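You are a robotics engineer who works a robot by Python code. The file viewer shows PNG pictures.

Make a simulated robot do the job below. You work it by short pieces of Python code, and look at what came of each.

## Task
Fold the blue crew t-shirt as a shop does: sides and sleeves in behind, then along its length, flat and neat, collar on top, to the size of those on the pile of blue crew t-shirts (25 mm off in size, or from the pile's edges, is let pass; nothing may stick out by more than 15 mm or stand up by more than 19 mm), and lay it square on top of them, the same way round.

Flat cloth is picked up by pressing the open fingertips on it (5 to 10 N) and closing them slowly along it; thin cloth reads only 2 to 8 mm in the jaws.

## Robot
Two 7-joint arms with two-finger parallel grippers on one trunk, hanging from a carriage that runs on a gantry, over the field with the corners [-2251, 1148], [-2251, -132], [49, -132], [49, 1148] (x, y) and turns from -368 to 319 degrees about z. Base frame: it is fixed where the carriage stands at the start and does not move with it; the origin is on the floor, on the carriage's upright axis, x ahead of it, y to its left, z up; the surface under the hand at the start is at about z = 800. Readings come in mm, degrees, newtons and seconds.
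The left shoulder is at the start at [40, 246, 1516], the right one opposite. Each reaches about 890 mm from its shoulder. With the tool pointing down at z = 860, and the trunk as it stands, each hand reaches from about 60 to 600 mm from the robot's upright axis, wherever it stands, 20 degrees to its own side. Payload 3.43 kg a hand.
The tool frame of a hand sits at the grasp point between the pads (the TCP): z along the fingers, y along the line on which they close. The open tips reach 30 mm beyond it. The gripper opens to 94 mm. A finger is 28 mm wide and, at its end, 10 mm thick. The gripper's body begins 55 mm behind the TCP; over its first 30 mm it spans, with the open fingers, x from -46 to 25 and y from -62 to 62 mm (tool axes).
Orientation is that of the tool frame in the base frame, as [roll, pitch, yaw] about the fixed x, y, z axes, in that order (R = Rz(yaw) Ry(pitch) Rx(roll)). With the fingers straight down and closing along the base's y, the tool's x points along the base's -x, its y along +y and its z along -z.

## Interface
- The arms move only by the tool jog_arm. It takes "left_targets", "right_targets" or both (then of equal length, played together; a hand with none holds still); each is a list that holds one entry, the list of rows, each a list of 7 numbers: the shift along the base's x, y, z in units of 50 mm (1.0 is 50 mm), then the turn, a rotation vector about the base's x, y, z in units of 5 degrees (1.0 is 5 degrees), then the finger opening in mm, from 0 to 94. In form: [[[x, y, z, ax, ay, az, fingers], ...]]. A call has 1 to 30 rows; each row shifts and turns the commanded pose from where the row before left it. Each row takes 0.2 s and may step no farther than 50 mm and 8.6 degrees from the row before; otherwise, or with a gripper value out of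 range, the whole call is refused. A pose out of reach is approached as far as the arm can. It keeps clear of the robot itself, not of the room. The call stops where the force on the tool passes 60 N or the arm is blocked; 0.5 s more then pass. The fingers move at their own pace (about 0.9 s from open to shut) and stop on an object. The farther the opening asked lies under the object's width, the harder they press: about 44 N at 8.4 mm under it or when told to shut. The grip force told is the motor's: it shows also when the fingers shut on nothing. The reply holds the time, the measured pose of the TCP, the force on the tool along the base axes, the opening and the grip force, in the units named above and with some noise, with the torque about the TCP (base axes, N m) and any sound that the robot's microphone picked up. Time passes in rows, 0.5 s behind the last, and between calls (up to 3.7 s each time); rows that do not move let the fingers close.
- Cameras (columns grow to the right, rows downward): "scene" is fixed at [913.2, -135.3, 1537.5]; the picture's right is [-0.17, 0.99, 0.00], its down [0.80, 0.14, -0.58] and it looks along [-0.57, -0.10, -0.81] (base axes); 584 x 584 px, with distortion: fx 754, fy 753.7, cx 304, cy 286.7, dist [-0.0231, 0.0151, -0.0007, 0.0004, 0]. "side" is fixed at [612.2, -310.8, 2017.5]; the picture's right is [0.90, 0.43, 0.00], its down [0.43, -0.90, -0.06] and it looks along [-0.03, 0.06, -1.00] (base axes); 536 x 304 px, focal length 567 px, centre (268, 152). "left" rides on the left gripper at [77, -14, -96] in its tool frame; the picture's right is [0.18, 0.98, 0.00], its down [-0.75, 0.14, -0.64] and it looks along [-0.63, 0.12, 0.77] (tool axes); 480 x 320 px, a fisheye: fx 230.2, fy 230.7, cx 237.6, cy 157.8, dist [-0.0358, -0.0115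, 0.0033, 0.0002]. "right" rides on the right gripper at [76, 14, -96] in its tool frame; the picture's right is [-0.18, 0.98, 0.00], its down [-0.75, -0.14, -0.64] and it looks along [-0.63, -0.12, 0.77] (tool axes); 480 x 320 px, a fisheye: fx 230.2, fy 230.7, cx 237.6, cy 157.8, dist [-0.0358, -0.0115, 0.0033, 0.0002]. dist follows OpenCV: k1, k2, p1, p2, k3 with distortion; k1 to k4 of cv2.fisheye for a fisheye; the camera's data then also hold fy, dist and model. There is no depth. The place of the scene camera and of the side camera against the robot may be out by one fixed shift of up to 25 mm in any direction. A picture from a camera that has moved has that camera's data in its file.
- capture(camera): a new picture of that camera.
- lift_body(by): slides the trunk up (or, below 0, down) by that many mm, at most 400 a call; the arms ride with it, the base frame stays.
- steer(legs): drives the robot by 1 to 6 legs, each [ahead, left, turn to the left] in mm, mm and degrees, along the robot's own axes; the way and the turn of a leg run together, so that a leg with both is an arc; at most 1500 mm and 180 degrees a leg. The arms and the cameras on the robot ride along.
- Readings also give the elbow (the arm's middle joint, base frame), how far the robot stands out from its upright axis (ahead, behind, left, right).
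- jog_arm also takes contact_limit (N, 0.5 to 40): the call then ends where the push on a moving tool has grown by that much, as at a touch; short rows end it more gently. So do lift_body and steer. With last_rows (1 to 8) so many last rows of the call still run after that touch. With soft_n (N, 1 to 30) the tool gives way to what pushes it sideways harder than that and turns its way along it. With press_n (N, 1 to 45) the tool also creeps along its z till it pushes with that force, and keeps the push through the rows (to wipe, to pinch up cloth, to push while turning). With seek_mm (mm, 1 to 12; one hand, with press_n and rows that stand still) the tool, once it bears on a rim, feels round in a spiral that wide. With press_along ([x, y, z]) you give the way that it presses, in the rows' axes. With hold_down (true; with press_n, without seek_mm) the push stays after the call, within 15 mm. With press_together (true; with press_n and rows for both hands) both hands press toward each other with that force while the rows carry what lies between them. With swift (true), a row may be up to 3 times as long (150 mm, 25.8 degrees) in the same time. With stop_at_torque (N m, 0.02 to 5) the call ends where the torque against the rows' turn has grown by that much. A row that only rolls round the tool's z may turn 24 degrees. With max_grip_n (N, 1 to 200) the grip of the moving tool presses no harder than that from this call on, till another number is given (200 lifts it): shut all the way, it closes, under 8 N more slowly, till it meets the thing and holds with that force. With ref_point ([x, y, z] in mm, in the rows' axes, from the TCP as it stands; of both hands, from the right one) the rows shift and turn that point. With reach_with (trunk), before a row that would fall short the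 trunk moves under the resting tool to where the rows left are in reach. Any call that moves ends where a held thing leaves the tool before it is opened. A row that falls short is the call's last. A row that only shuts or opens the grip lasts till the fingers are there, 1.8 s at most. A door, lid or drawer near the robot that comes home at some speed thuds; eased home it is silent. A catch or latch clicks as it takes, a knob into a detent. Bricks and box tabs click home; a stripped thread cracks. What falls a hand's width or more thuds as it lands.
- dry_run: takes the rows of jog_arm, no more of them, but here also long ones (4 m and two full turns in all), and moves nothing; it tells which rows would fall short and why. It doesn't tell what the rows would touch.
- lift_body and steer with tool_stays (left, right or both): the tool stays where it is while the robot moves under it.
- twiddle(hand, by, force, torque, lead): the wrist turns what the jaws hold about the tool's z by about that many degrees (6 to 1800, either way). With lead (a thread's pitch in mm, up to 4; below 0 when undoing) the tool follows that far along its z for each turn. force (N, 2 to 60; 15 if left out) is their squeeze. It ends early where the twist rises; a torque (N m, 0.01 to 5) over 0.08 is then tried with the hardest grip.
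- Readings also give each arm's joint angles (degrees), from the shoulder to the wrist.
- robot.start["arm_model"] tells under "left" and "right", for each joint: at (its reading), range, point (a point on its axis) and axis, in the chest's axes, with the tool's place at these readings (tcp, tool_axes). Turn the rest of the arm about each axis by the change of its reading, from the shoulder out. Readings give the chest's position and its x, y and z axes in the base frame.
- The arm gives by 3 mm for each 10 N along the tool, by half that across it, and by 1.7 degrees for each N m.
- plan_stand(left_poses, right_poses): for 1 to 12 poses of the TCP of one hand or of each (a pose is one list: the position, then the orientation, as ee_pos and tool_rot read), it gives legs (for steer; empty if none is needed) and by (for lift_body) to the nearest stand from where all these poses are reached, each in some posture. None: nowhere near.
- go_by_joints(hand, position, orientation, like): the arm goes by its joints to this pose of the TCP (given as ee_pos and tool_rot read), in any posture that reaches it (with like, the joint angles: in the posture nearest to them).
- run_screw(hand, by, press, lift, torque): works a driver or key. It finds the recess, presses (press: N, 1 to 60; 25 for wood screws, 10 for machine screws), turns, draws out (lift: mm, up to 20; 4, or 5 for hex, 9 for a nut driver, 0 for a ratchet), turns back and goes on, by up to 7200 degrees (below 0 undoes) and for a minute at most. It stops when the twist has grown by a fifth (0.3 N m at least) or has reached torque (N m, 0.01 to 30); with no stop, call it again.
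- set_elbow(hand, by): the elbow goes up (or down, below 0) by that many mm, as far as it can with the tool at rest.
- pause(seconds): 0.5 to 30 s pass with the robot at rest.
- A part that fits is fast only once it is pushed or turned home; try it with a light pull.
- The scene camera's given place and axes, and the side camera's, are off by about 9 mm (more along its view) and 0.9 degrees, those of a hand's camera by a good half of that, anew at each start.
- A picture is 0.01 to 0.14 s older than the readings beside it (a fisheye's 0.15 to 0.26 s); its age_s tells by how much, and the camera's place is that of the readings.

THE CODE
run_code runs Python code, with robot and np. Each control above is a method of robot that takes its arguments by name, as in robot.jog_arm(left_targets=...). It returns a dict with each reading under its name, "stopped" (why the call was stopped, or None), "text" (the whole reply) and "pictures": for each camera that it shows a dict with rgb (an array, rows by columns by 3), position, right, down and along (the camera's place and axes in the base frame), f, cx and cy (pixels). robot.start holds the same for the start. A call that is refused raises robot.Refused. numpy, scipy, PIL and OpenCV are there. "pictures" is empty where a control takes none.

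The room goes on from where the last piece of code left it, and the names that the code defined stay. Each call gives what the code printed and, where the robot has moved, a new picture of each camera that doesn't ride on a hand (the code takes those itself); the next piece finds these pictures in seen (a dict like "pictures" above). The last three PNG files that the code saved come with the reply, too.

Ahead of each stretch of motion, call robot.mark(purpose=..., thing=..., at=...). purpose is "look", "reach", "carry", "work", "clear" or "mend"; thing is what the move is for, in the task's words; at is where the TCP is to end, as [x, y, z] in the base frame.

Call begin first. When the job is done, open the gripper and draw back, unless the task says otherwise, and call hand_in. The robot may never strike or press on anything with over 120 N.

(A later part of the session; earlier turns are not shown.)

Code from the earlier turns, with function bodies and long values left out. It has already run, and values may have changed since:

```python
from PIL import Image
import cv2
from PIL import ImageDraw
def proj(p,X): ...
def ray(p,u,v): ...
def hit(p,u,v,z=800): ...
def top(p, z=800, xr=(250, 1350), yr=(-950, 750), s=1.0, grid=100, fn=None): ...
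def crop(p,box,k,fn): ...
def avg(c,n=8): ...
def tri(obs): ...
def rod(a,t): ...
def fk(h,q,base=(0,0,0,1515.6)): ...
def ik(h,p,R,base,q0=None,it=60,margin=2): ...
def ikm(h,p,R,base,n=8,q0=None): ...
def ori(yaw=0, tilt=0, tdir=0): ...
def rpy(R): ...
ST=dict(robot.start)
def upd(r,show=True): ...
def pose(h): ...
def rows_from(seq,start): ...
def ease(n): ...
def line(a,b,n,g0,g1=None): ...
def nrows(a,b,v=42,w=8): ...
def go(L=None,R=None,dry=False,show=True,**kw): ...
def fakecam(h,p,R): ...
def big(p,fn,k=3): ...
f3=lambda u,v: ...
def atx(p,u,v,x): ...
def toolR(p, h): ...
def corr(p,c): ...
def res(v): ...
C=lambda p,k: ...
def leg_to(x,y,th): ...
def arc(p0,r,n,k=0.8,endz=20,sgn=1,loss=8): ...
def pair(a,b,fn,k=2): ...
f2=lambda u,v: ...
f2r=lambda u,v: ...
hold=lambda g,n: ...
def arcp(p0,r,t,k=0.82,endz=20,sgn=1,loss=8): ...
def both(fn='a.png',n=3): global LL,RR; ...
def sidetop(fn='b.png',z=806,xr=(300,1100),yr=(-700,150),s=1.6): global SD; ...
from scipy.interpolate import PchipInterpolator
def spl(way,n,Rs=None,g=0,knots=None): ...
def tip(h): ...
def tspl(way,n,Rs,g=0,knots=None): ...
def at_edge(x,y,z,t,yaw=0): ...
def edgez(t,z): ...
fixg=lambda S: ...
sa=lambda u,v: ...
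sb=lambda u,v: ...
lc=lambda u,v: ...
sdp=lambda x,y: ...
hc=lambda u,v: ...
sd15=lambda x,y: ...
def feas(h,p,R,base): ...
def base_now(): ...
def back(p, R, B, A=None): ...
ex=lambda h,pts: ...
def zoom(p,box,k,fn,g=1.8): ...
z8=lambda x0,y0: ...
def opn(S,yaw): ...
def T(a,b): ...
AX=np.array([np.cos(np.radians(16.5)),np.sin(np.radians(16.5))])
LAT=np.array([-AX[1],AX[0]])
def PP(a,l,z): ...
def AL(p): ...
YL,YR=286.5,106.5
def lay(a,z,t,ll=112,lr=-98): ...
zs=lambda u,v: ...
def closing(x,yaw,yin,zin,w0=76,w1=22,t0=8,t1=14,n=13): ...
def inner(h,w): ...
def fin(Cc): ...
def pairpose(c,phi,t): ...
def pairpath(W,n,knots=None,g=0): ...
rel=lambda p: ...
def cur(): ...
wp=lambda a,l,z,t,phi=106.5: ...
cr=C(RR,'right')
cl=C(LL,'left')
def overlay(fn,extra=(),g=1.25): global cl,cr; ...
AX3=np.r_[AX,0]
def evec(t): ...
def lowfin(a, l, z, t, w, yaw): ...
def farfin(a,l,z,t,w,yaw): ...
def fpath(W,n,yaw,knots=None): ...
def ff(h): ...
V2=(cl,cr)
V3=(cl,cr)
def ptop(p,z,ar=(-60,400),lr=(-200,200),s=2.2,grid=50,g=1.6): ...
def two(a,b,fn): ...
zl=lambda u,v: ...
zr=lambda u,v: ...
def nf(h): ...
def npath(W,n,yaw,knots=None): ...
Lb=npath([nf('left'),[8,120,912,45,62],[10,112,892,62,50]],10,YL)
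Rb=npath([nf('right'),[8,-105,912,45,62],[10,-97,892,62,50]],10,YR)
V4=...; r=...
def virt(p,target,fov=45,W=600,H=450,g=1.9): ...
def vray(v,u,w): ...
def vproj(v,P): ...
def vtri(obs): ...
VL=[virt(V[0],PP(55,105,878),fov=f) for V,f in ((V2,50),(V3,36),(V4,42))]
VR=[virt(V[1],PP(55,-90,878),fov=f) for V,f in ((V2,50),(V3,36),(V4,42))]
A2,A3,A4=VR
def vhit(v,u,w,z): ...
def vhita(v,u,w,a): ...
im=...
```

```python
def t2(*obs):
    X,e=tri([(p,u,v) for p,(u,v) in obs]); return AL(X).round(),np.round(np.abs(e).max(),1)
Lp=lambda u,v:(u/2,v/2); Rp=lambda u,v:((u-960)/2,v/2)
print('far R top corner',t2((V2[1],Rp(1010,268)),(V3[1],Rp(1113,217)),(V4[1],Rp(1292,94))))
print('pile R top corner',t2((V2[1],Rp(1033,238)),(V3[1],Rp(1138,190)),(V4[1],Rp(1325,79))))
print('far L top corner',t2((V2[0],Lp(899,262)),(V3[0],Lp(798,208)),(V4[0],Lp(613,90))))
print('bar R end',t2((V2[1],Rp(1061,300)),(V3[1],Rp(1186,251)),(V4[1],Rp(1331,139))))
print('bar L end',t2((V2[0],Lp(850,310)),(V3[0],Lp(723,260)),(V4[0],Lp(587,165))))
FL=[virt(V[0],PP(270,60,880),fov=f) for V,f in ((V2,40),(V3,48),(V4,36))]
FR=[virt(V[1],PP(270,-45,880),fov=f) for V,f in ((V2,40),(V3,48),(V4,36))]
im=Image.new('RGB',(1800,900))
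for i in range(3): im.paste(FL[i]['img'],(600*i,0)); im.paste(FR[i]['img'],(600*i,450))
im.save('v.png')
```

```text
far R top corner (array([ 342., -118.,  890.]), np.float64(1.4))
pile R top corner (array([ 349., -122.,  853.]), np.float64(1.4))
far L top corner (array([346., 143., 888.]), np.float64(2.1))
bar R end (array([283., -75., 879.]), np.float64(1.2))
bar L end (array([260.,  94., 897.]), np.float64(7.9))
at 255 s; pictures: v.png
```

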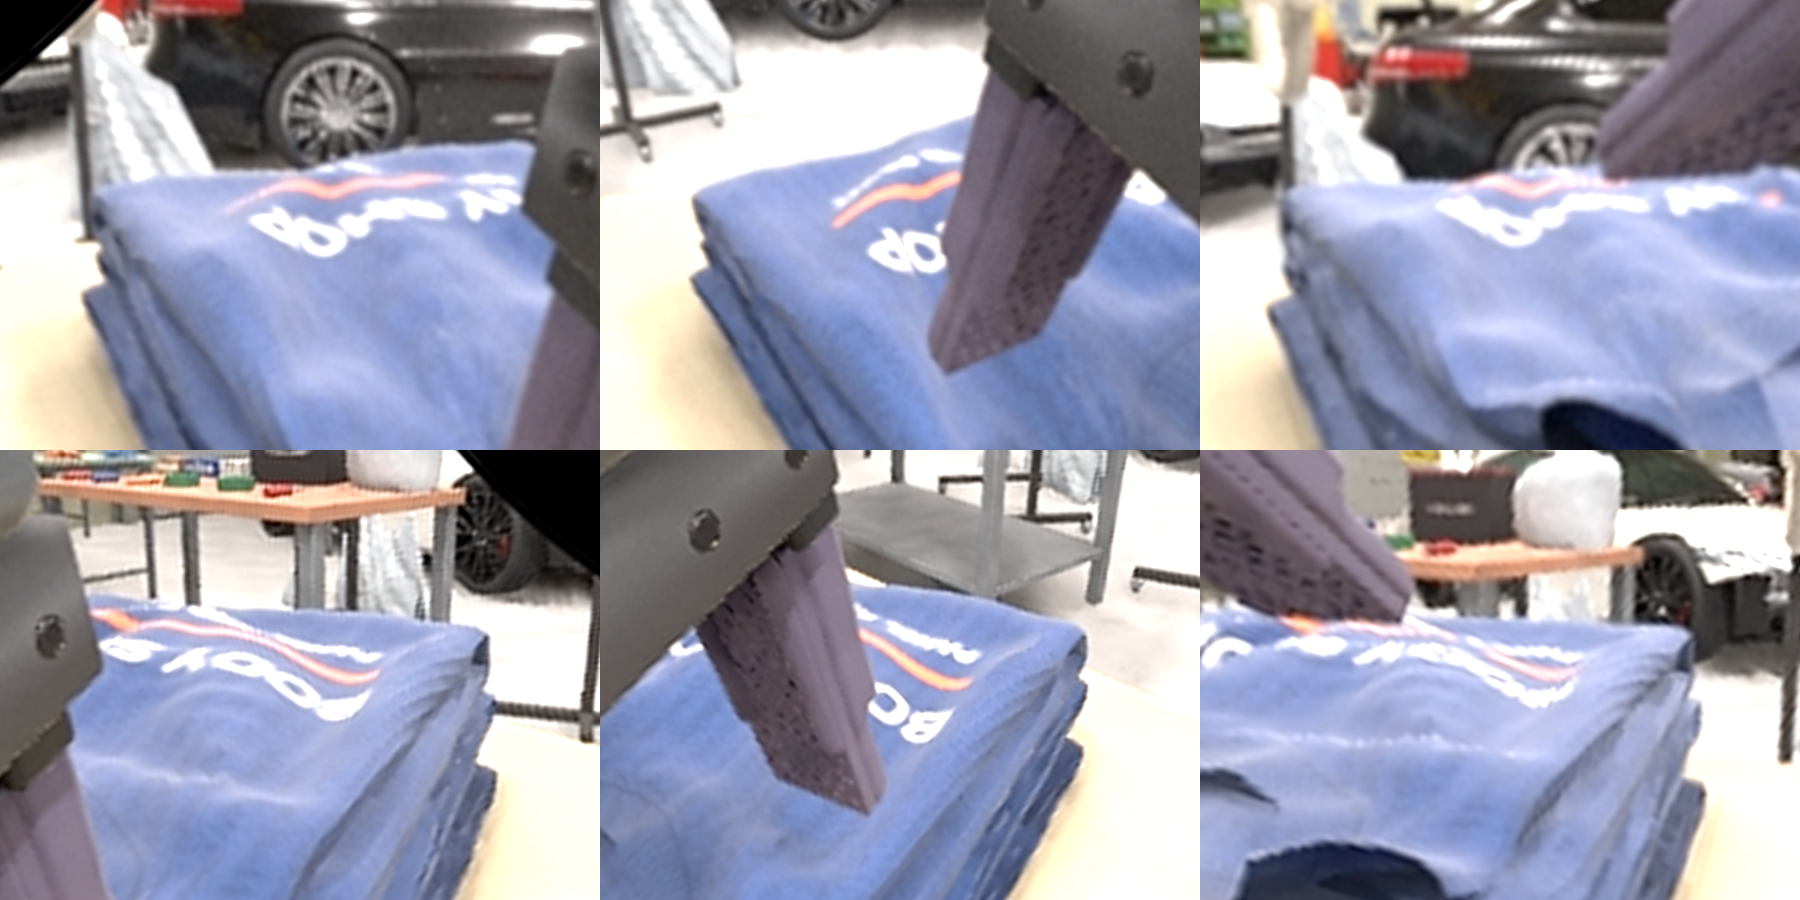

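```python
kn=[0,.35,.58,.72,1]
Lb=npath([nf('left'),[38,109,899,57,40],[51,109,881,57,36],[58,109,875,57,36],[75,109,873,58,36]],14,YL,kn)
Rb=npath([nf('right'),[32,-88,897,57,40],[43,-87,880,57,36],[54,-86,875,57,36],[76,-86,873,58,36]],14,YR,kn)
r=go(Lb,Rb,dry=True)
if 'every row' in r['text']:
    robot.mark(purpose='mend',thing='shoulder edges of the t-shirt',at=[float(v) for v in Lb[-1][0].round()])
    r=go(Lb,Rb)
    print(np.round(nf('left')),np.round(nf('right')))
    LL=avg('left',10); RR=avg('right',10); overlay('b2.png'); V5=(cl,cr)
    two(virt(cl,PP(65,105,880),fov=60,W=900,H=700)['img'],virt(cr,PP(65,-88,880),fov=60,W=900,H=700)['img'],'v.png')
```

```text
every row is in reach
t 258.5 stopped None base [37.9, 360.4, 9.9] chest [42.3, 359.4, 1305.6]
  left [618.6, 504.8, 904.8] [122.3, 0.2, 106.7] F [-0.9, 0.3, -0.1] w 36.4 0.1 elb [371.0, 667.0, 1259.0] q [85.3, 4.2, -127.3, 85.0, -49.7, -59.2, 87.3]
  right [674.5, 318.0, 904.1] [-122.3, 0.3, -73.7] F [-7.0, 1.0, -0.3] w 35.6 0.0 elb [420.0, -12.0, 1207.0] q [72.6, 37.6, -115.0, 95.1, 4.2, -49.7, 13.0]
[ 75. 110. 873.  58.  36.] [ 76. -85. 873.  58.  36.]
at 258 s; pictures: scene, side, b2.png, v.png
```

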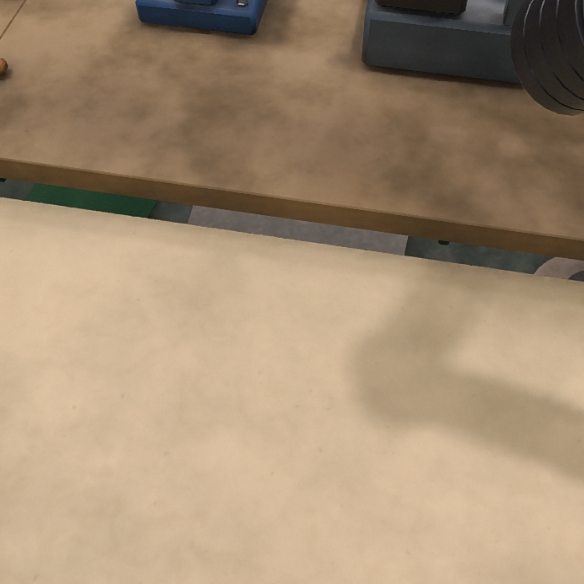

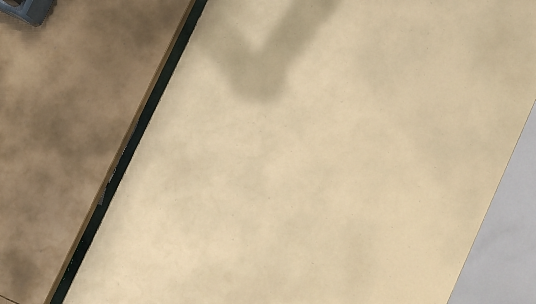

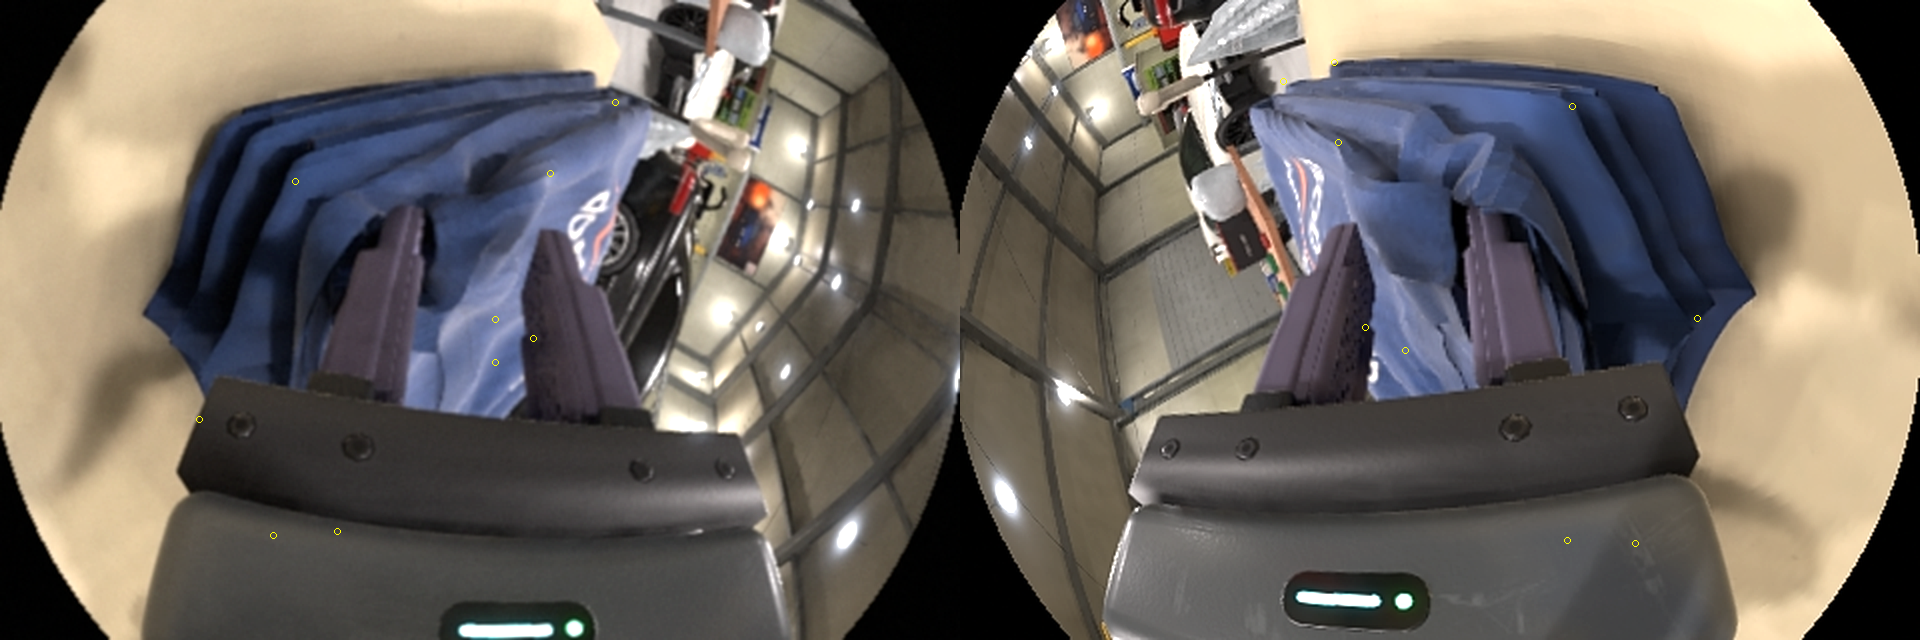

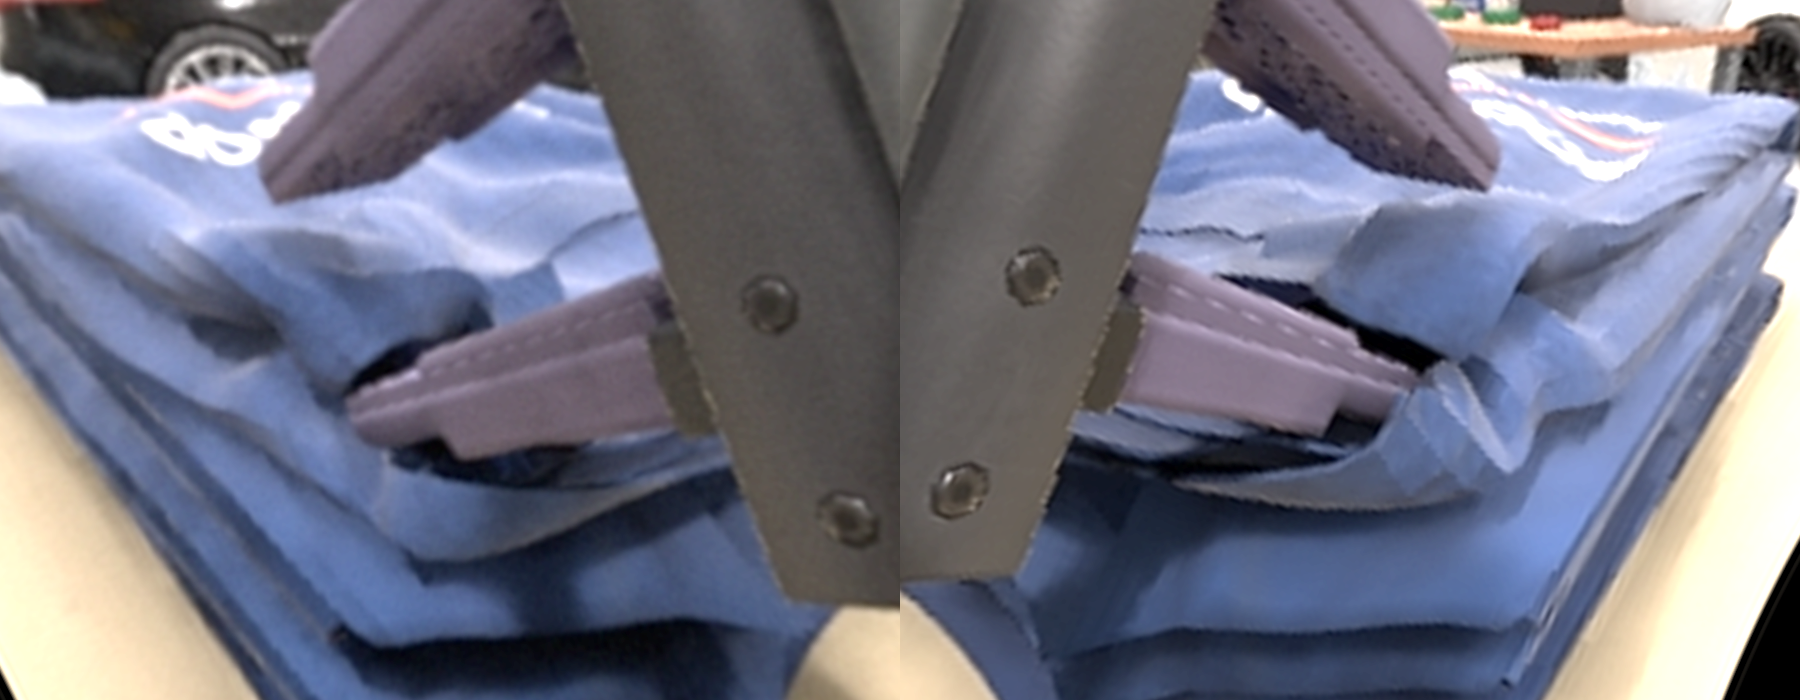

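```python
LL=avg('left',16); RR=avg('right',16); cl=C(LL,'left'); cr=C(RR,'right'); V5=(cl,cr)
def drawfin(v,h):
    p,R=pose(h); w=ST[h+'_grip_width']; d=ImageDraw.Draw(v['img'])
    for s in (-1,1):
        P=[p+R@np.array([x,s*w/2,z]) for x,z in ((-13,0),(-13,30),(13,30),(13,0))]
        d.line([tuple(vproj(v,q)) for q in P],fill=(255,255,0),width=1)
a=virt(cl,PP(78,105,880),fov=42,W=1000,H=800,g=2.3); b=virt(cr,PP(78,-88,880),fov=42,W=1000,H=800,g=2.2)
drawfin(a,'left'); drawfin(b,'right'); a['img'].save('zl.png'); b['img'].save('zr.png'); W5=(a,b); print(AL(a['o']),AL(b['o']))
```

```text
[-34.57 188.54 944.4 ] [ -38.2  -163.24  942.45]
at 258 s; pictures: zl.png, zr.png
```

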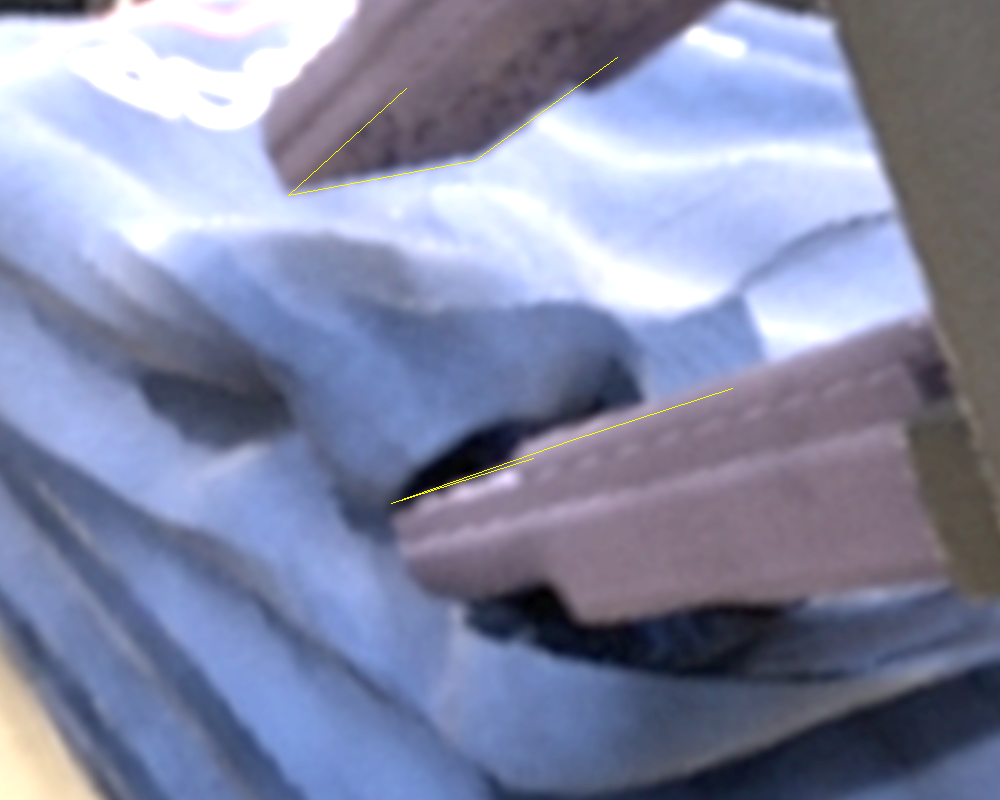

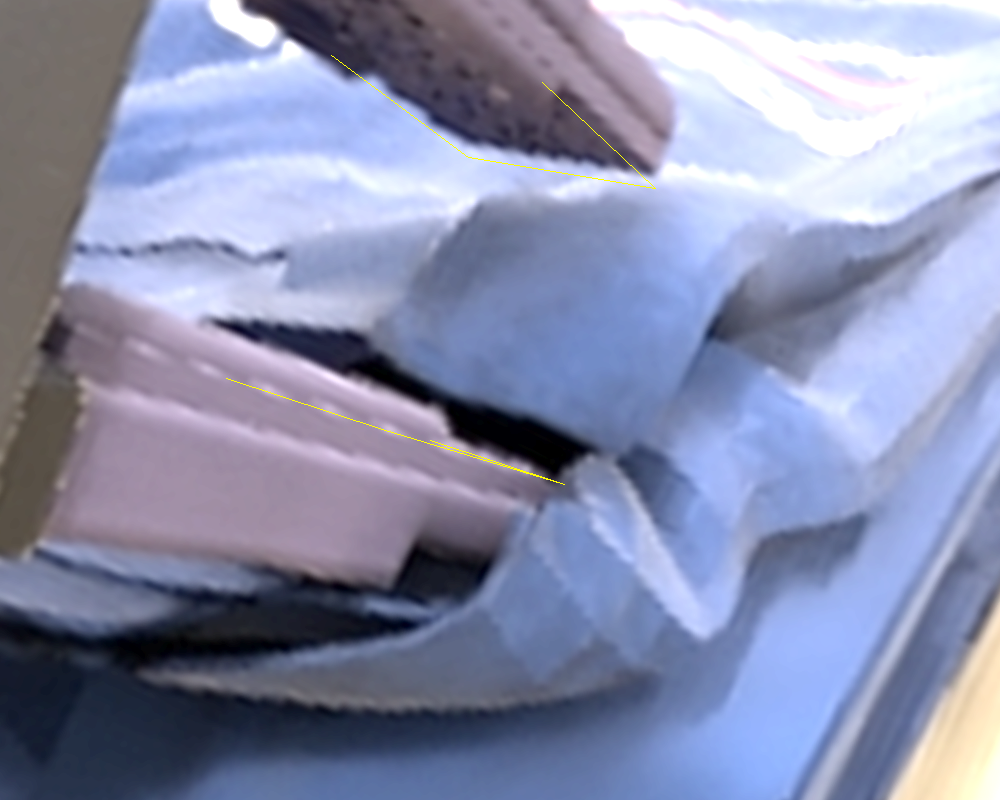

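```python
pl=nf('left'); pr=nf('right')
def cl_rows(p,yaw):
    out=[]
    for w,g in ((29,29),(22,22),(15,15),(8,8),(4,0),(4,0),(4,0),(4,0)):
        q=lowfin(p[0],p[1],p[2]+0.5,58,w,yaw); out.append((q[0],q[1],g))
    return out
robot.mark(purpose='mend',thing='shoulder edges of the t-shirt',at=[float(v) for v in cl_rows(pl,YL)[-1][0].round()])
r=go(cl_rows(pl,YL),cl_rows(pr,YR))
print(np.round(nf('left'),1),np.round(nf('right'),1))
def look(tl,tr,fov=60,n=10):
    global LL,RR
    LL=avg('left',n); RR=avg('right',n); overlay('b2.png')
    a=virt(cl,PP(*tl),fov=fov,W=900,H=700); b=virt(cr,PP(*tr),fov=fov,W=900,H=700); two(a['img'],b['img'],'v.png'); return a,b
W6=look((70,105,875),(70,-88,875))
```

```text
t 260.2 stopped None base [37.9, 360.4, 9.9] chest [42.6, 359.5, 1305.6]
  left [611.0, 502.7, 891.3] [121.8, -0.3, 106.4] F [-1.0, -1.4, 0.7] w 2.9 33.8 elb [370.0, 663.0, 1249.0] q [83.7, 3.6, -128.4, 84.6, -48.8, -61.0, 87.3]
  right [667.3, 316.0, 891.2] [-121.5, -0.2, -73.2] F [-3.2, 1.5, 2.4] w 6.5 6.1 elb [419.0, -9.0, 1202.0] q [71.7, 37.0, -117.8, 94.6, 9.4, -50.0, 10.5]
[ 76.  109.7 874.3  58.2   2.9] [ 76.1 -85.3 872.8  58.5   6.5]
at 260 s; pictures: scene, side, b2.png, v.png
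```

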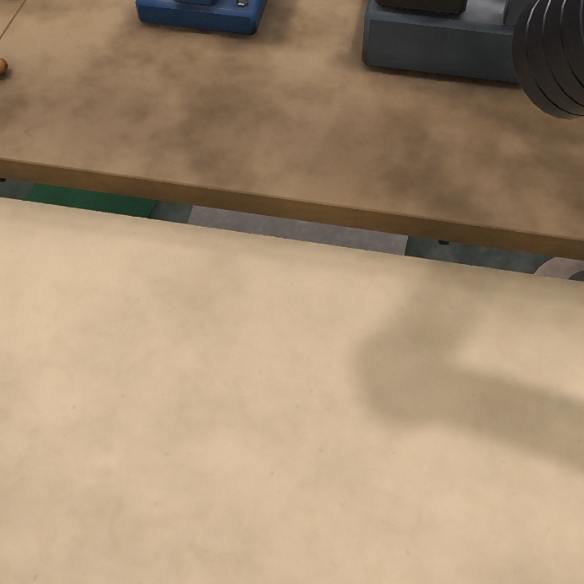

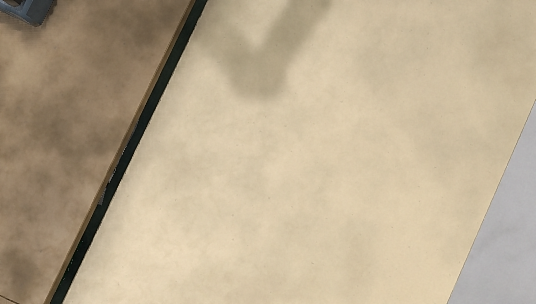

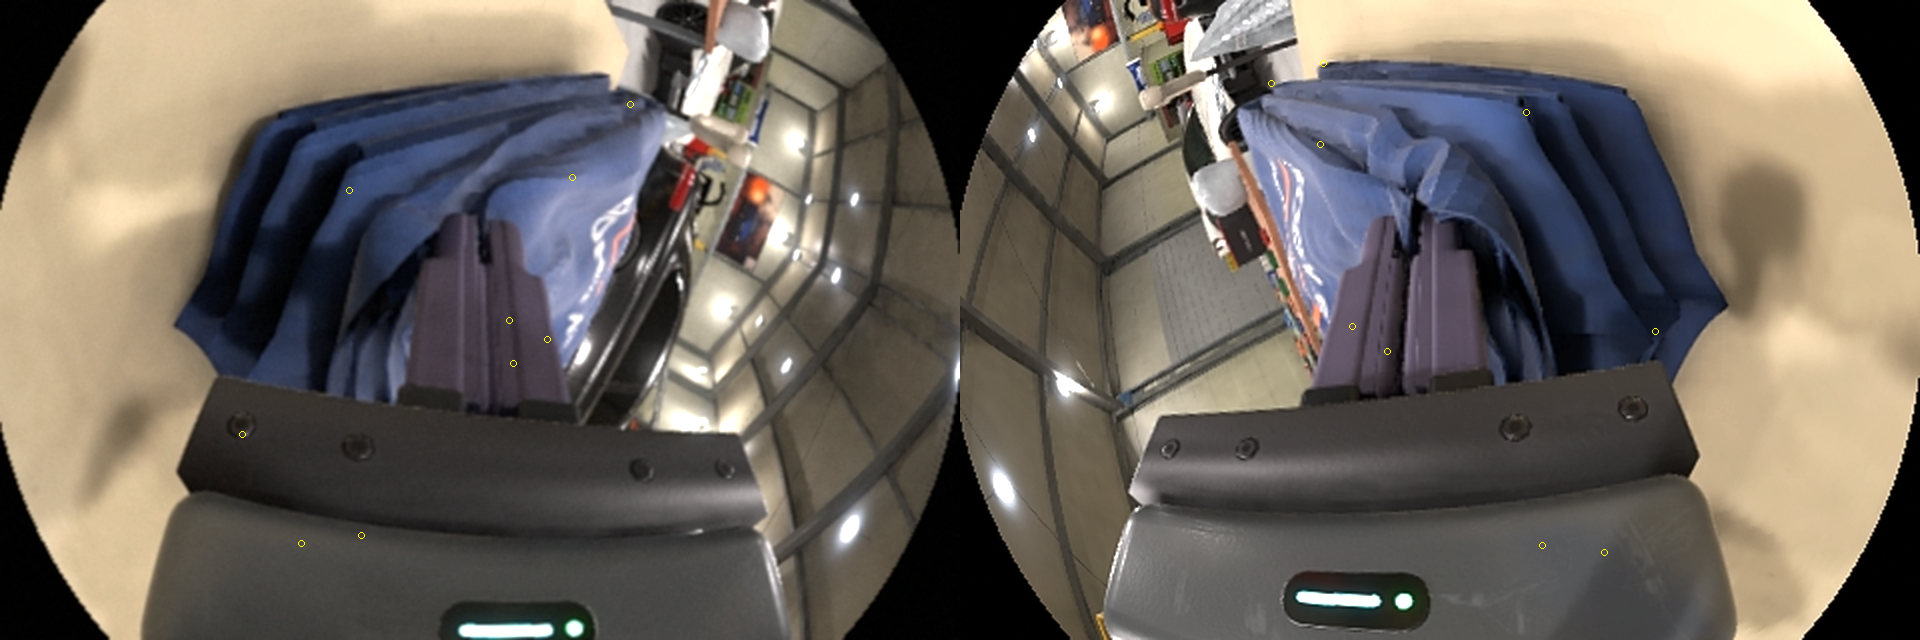

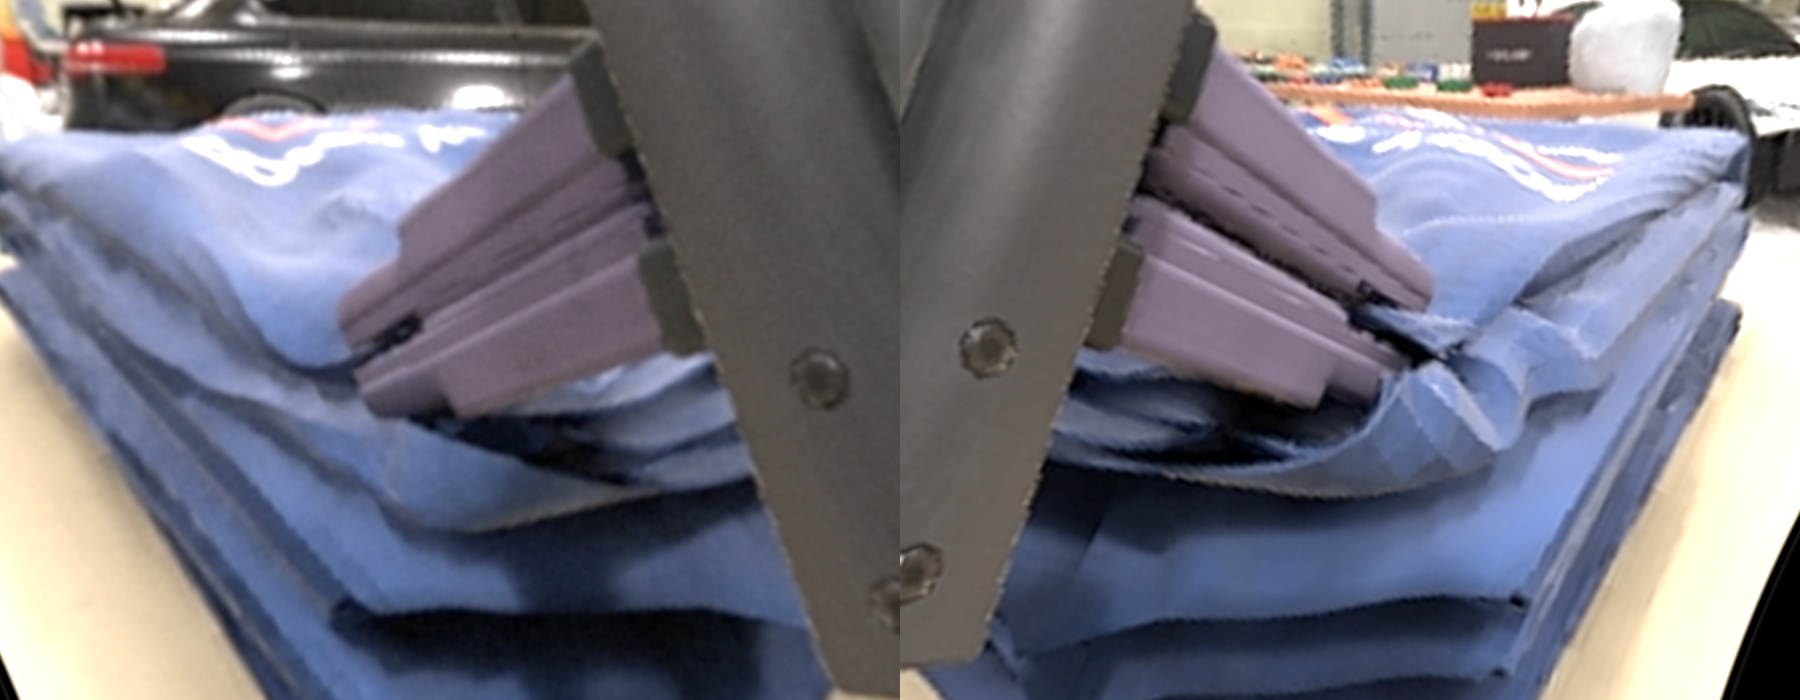

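```python
r=upd(robot.pause(seconds=0.5))
```

```text
t 260.7 stopped None base [37.9, 360.4, 9.9] chest [42.6, 359.5, 1305.6]
  left [611.0, 502.7, 891.4] [121.8, -0.2, 106.4] F [-1.0, -1.4, 0.7] w 2.9 33.8 elb [370.0, 663.0, 1249.0] q [83.7, 3.6, -128.4, 84.6, -48.8, -61.0, 87.3]
  right [667.2, 315.9, 891.2] [-121.5, -0.2, -73.2] F [-3.2, 1.6, 2.4] w 6.5 6.1 elb [420.0, -9.0, 1202.0] q [71.7, 37.0, -117.8, 94.6, 9.4, -50.0, 10.4]
at 261 s; pictures: scene, side
```

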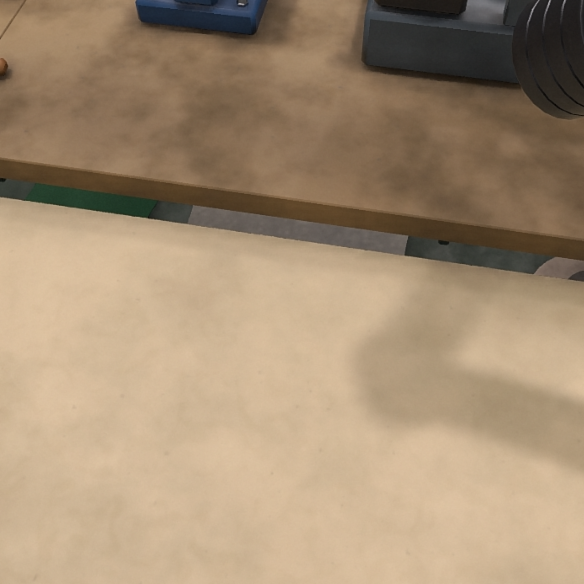

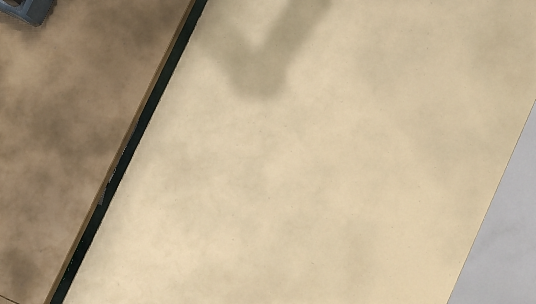

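```python
pl=nf('left'); pr=nf('right')
def shift(h,da,dl,dz,n,g=0,pre=0):
    p,R=pose(h); d=da*AX3+dl*np.r_[LAT,0]+[0,0,dz]
    return [(p,R,g)]*pre+line((p,R),(p+d,R),n,g)
robot.mark(purpose='mend',thing='draw the collar half of the t-shirt forward',at=[590,500,891])
r=go(shift('left',-20,3,-0.5,6,pre=2),shift('right',-20,-5,0,6,pre=2))
print(np.round(nf('left'),1),np.round(nf('right'),1))
W7=look((60,105,875),(60,-88,875))
```

```text
t 263.3 stopped None base [37.9, 360.4, 9.9] chest [42.8, 359.6, 1305.5]
  left [590.5, 499.3, 890.7] [121.7, -0.2, 106.3] F [1.2, -1.5, 1.3] w 2.9 33.7 elb [368.0, 670.0, 1240.0] q [82.1, 4.9, -126.0, 87.8, -52.9, -64.8, 89.4]
  right [650.0, 305.4, 891.1] [-121.5, -0.2, -73.2] F [-3.2, 3.1, 0.9] w 6.5 6.0 elb [417.0, -19.0, 1207.0] q [72.8, 38.7, -120.9, 98.2, 12.8, -51.6, 9.3]
[ 55.4 112.2 873.7  58.3   2.9] [ 56.5 -90.5 872.7  58.5   6.5]
at 264 s; pictures: scene, side, b2.png, v.png
```

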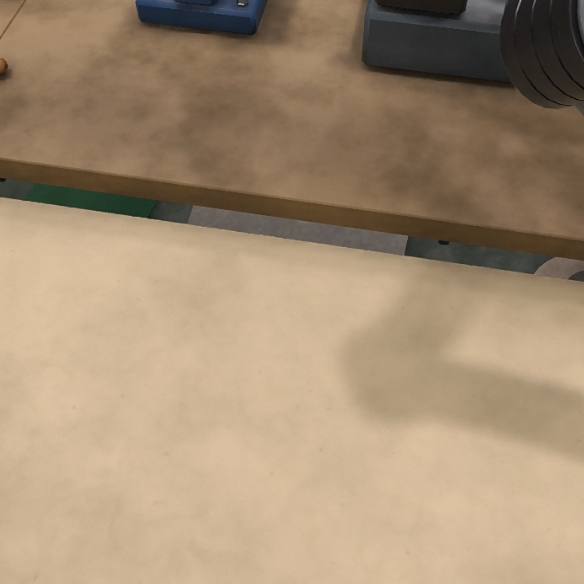

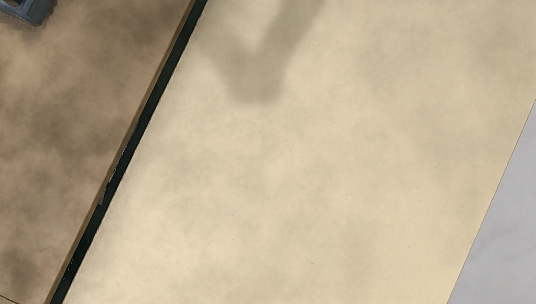

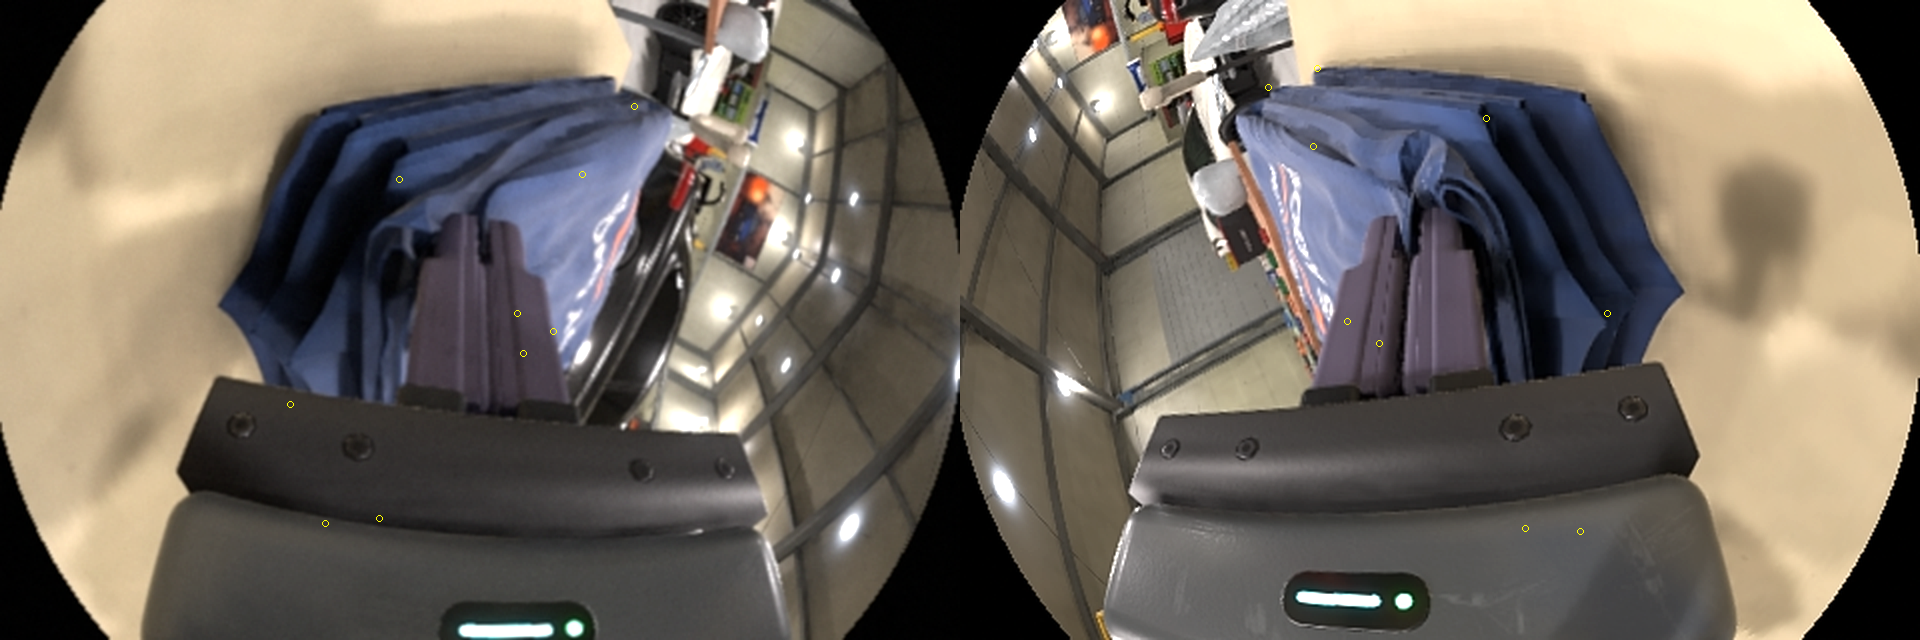

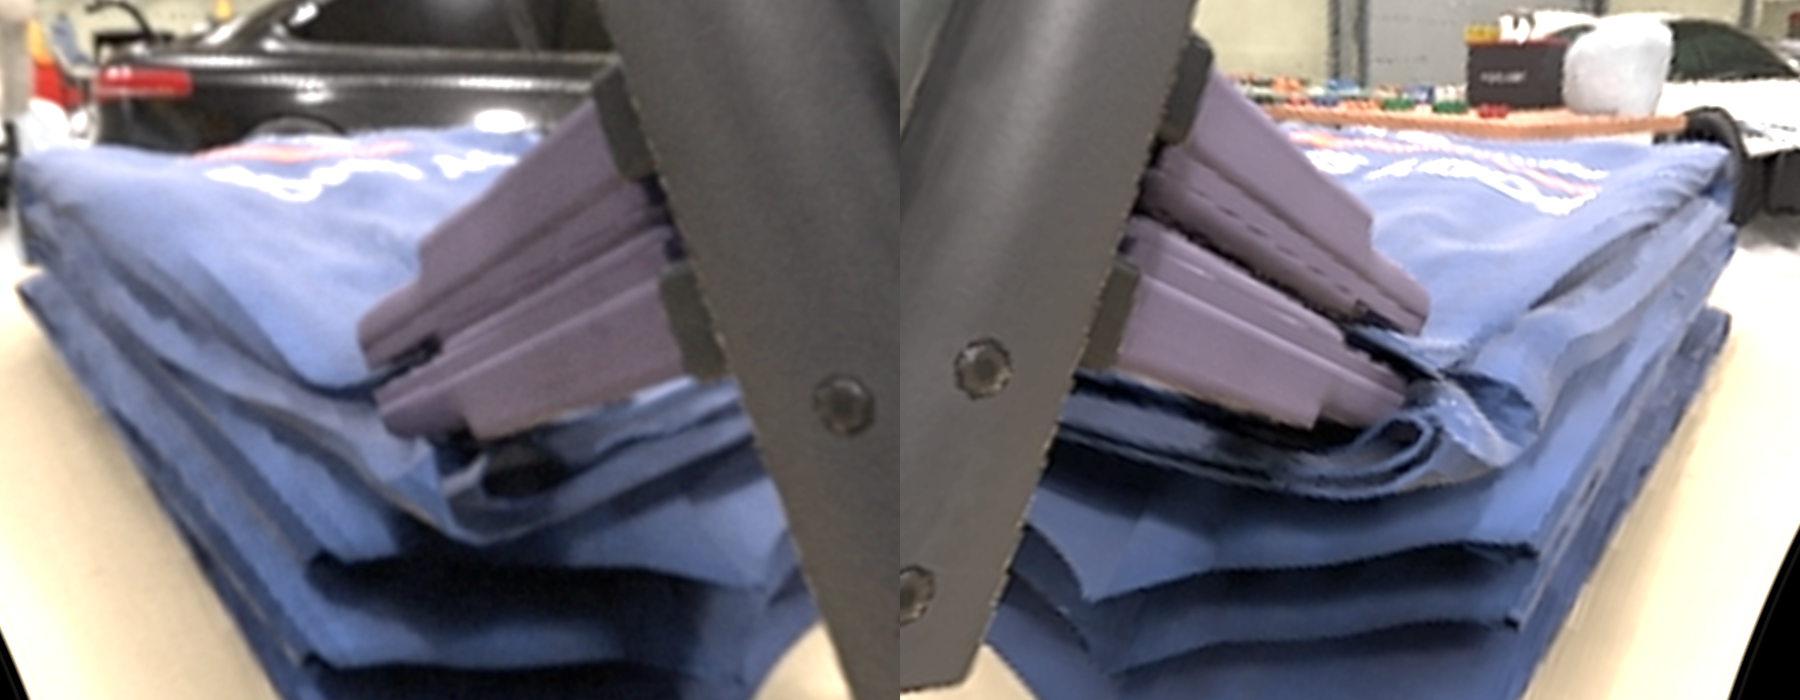

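```python
r=go(shift('left',-22,3,7,7),shift('right',-22,-6,1,7))
print(np.round(nf('left'),1),np.round(nf('right'),1))
W8=look((45,105,875),(45,-88,875),fov=64); V8=(cl,cr)
two(virt(cl,PP(300,140,865),fov=24,W=900,H=600)['img'],virt(cr,PP(300,-120,865),fov=24,W=900,H=600)['img'],'f.png')
```

```text
t 266.9 stopped None base [37.9, 360.4, 9.9] chest [42.5, 359.5, 1305.2]
  left [567.2, 496.3, 897.2] [121.9, -0.2, 106.3] F [-0.2, -1.4, -0.9] w 2.9 33.5 elb [364.0, 679.0, 1231.0] q [80.1, 6.8, -122.0, 92.0, -60.3, -69.0, 93.4]
  right [629.6, 293.2, 891.4] [-121.6, -0.2, -73.2] F [-4.0, 1.2, -0.9] w 6.5 6.1 elb [411.0, -32.0, 1209.0] q [73.1, 41.0, -123.4, 102.3, 17.0, -53.1, 6.3]
[ 32.1 115.9 880.1  58.1   2.9] [ 33.4 -96.4 872.9  58.4   6.5]
at 268 s; pictures: scene, side, b2.png, v.png, f.png
```

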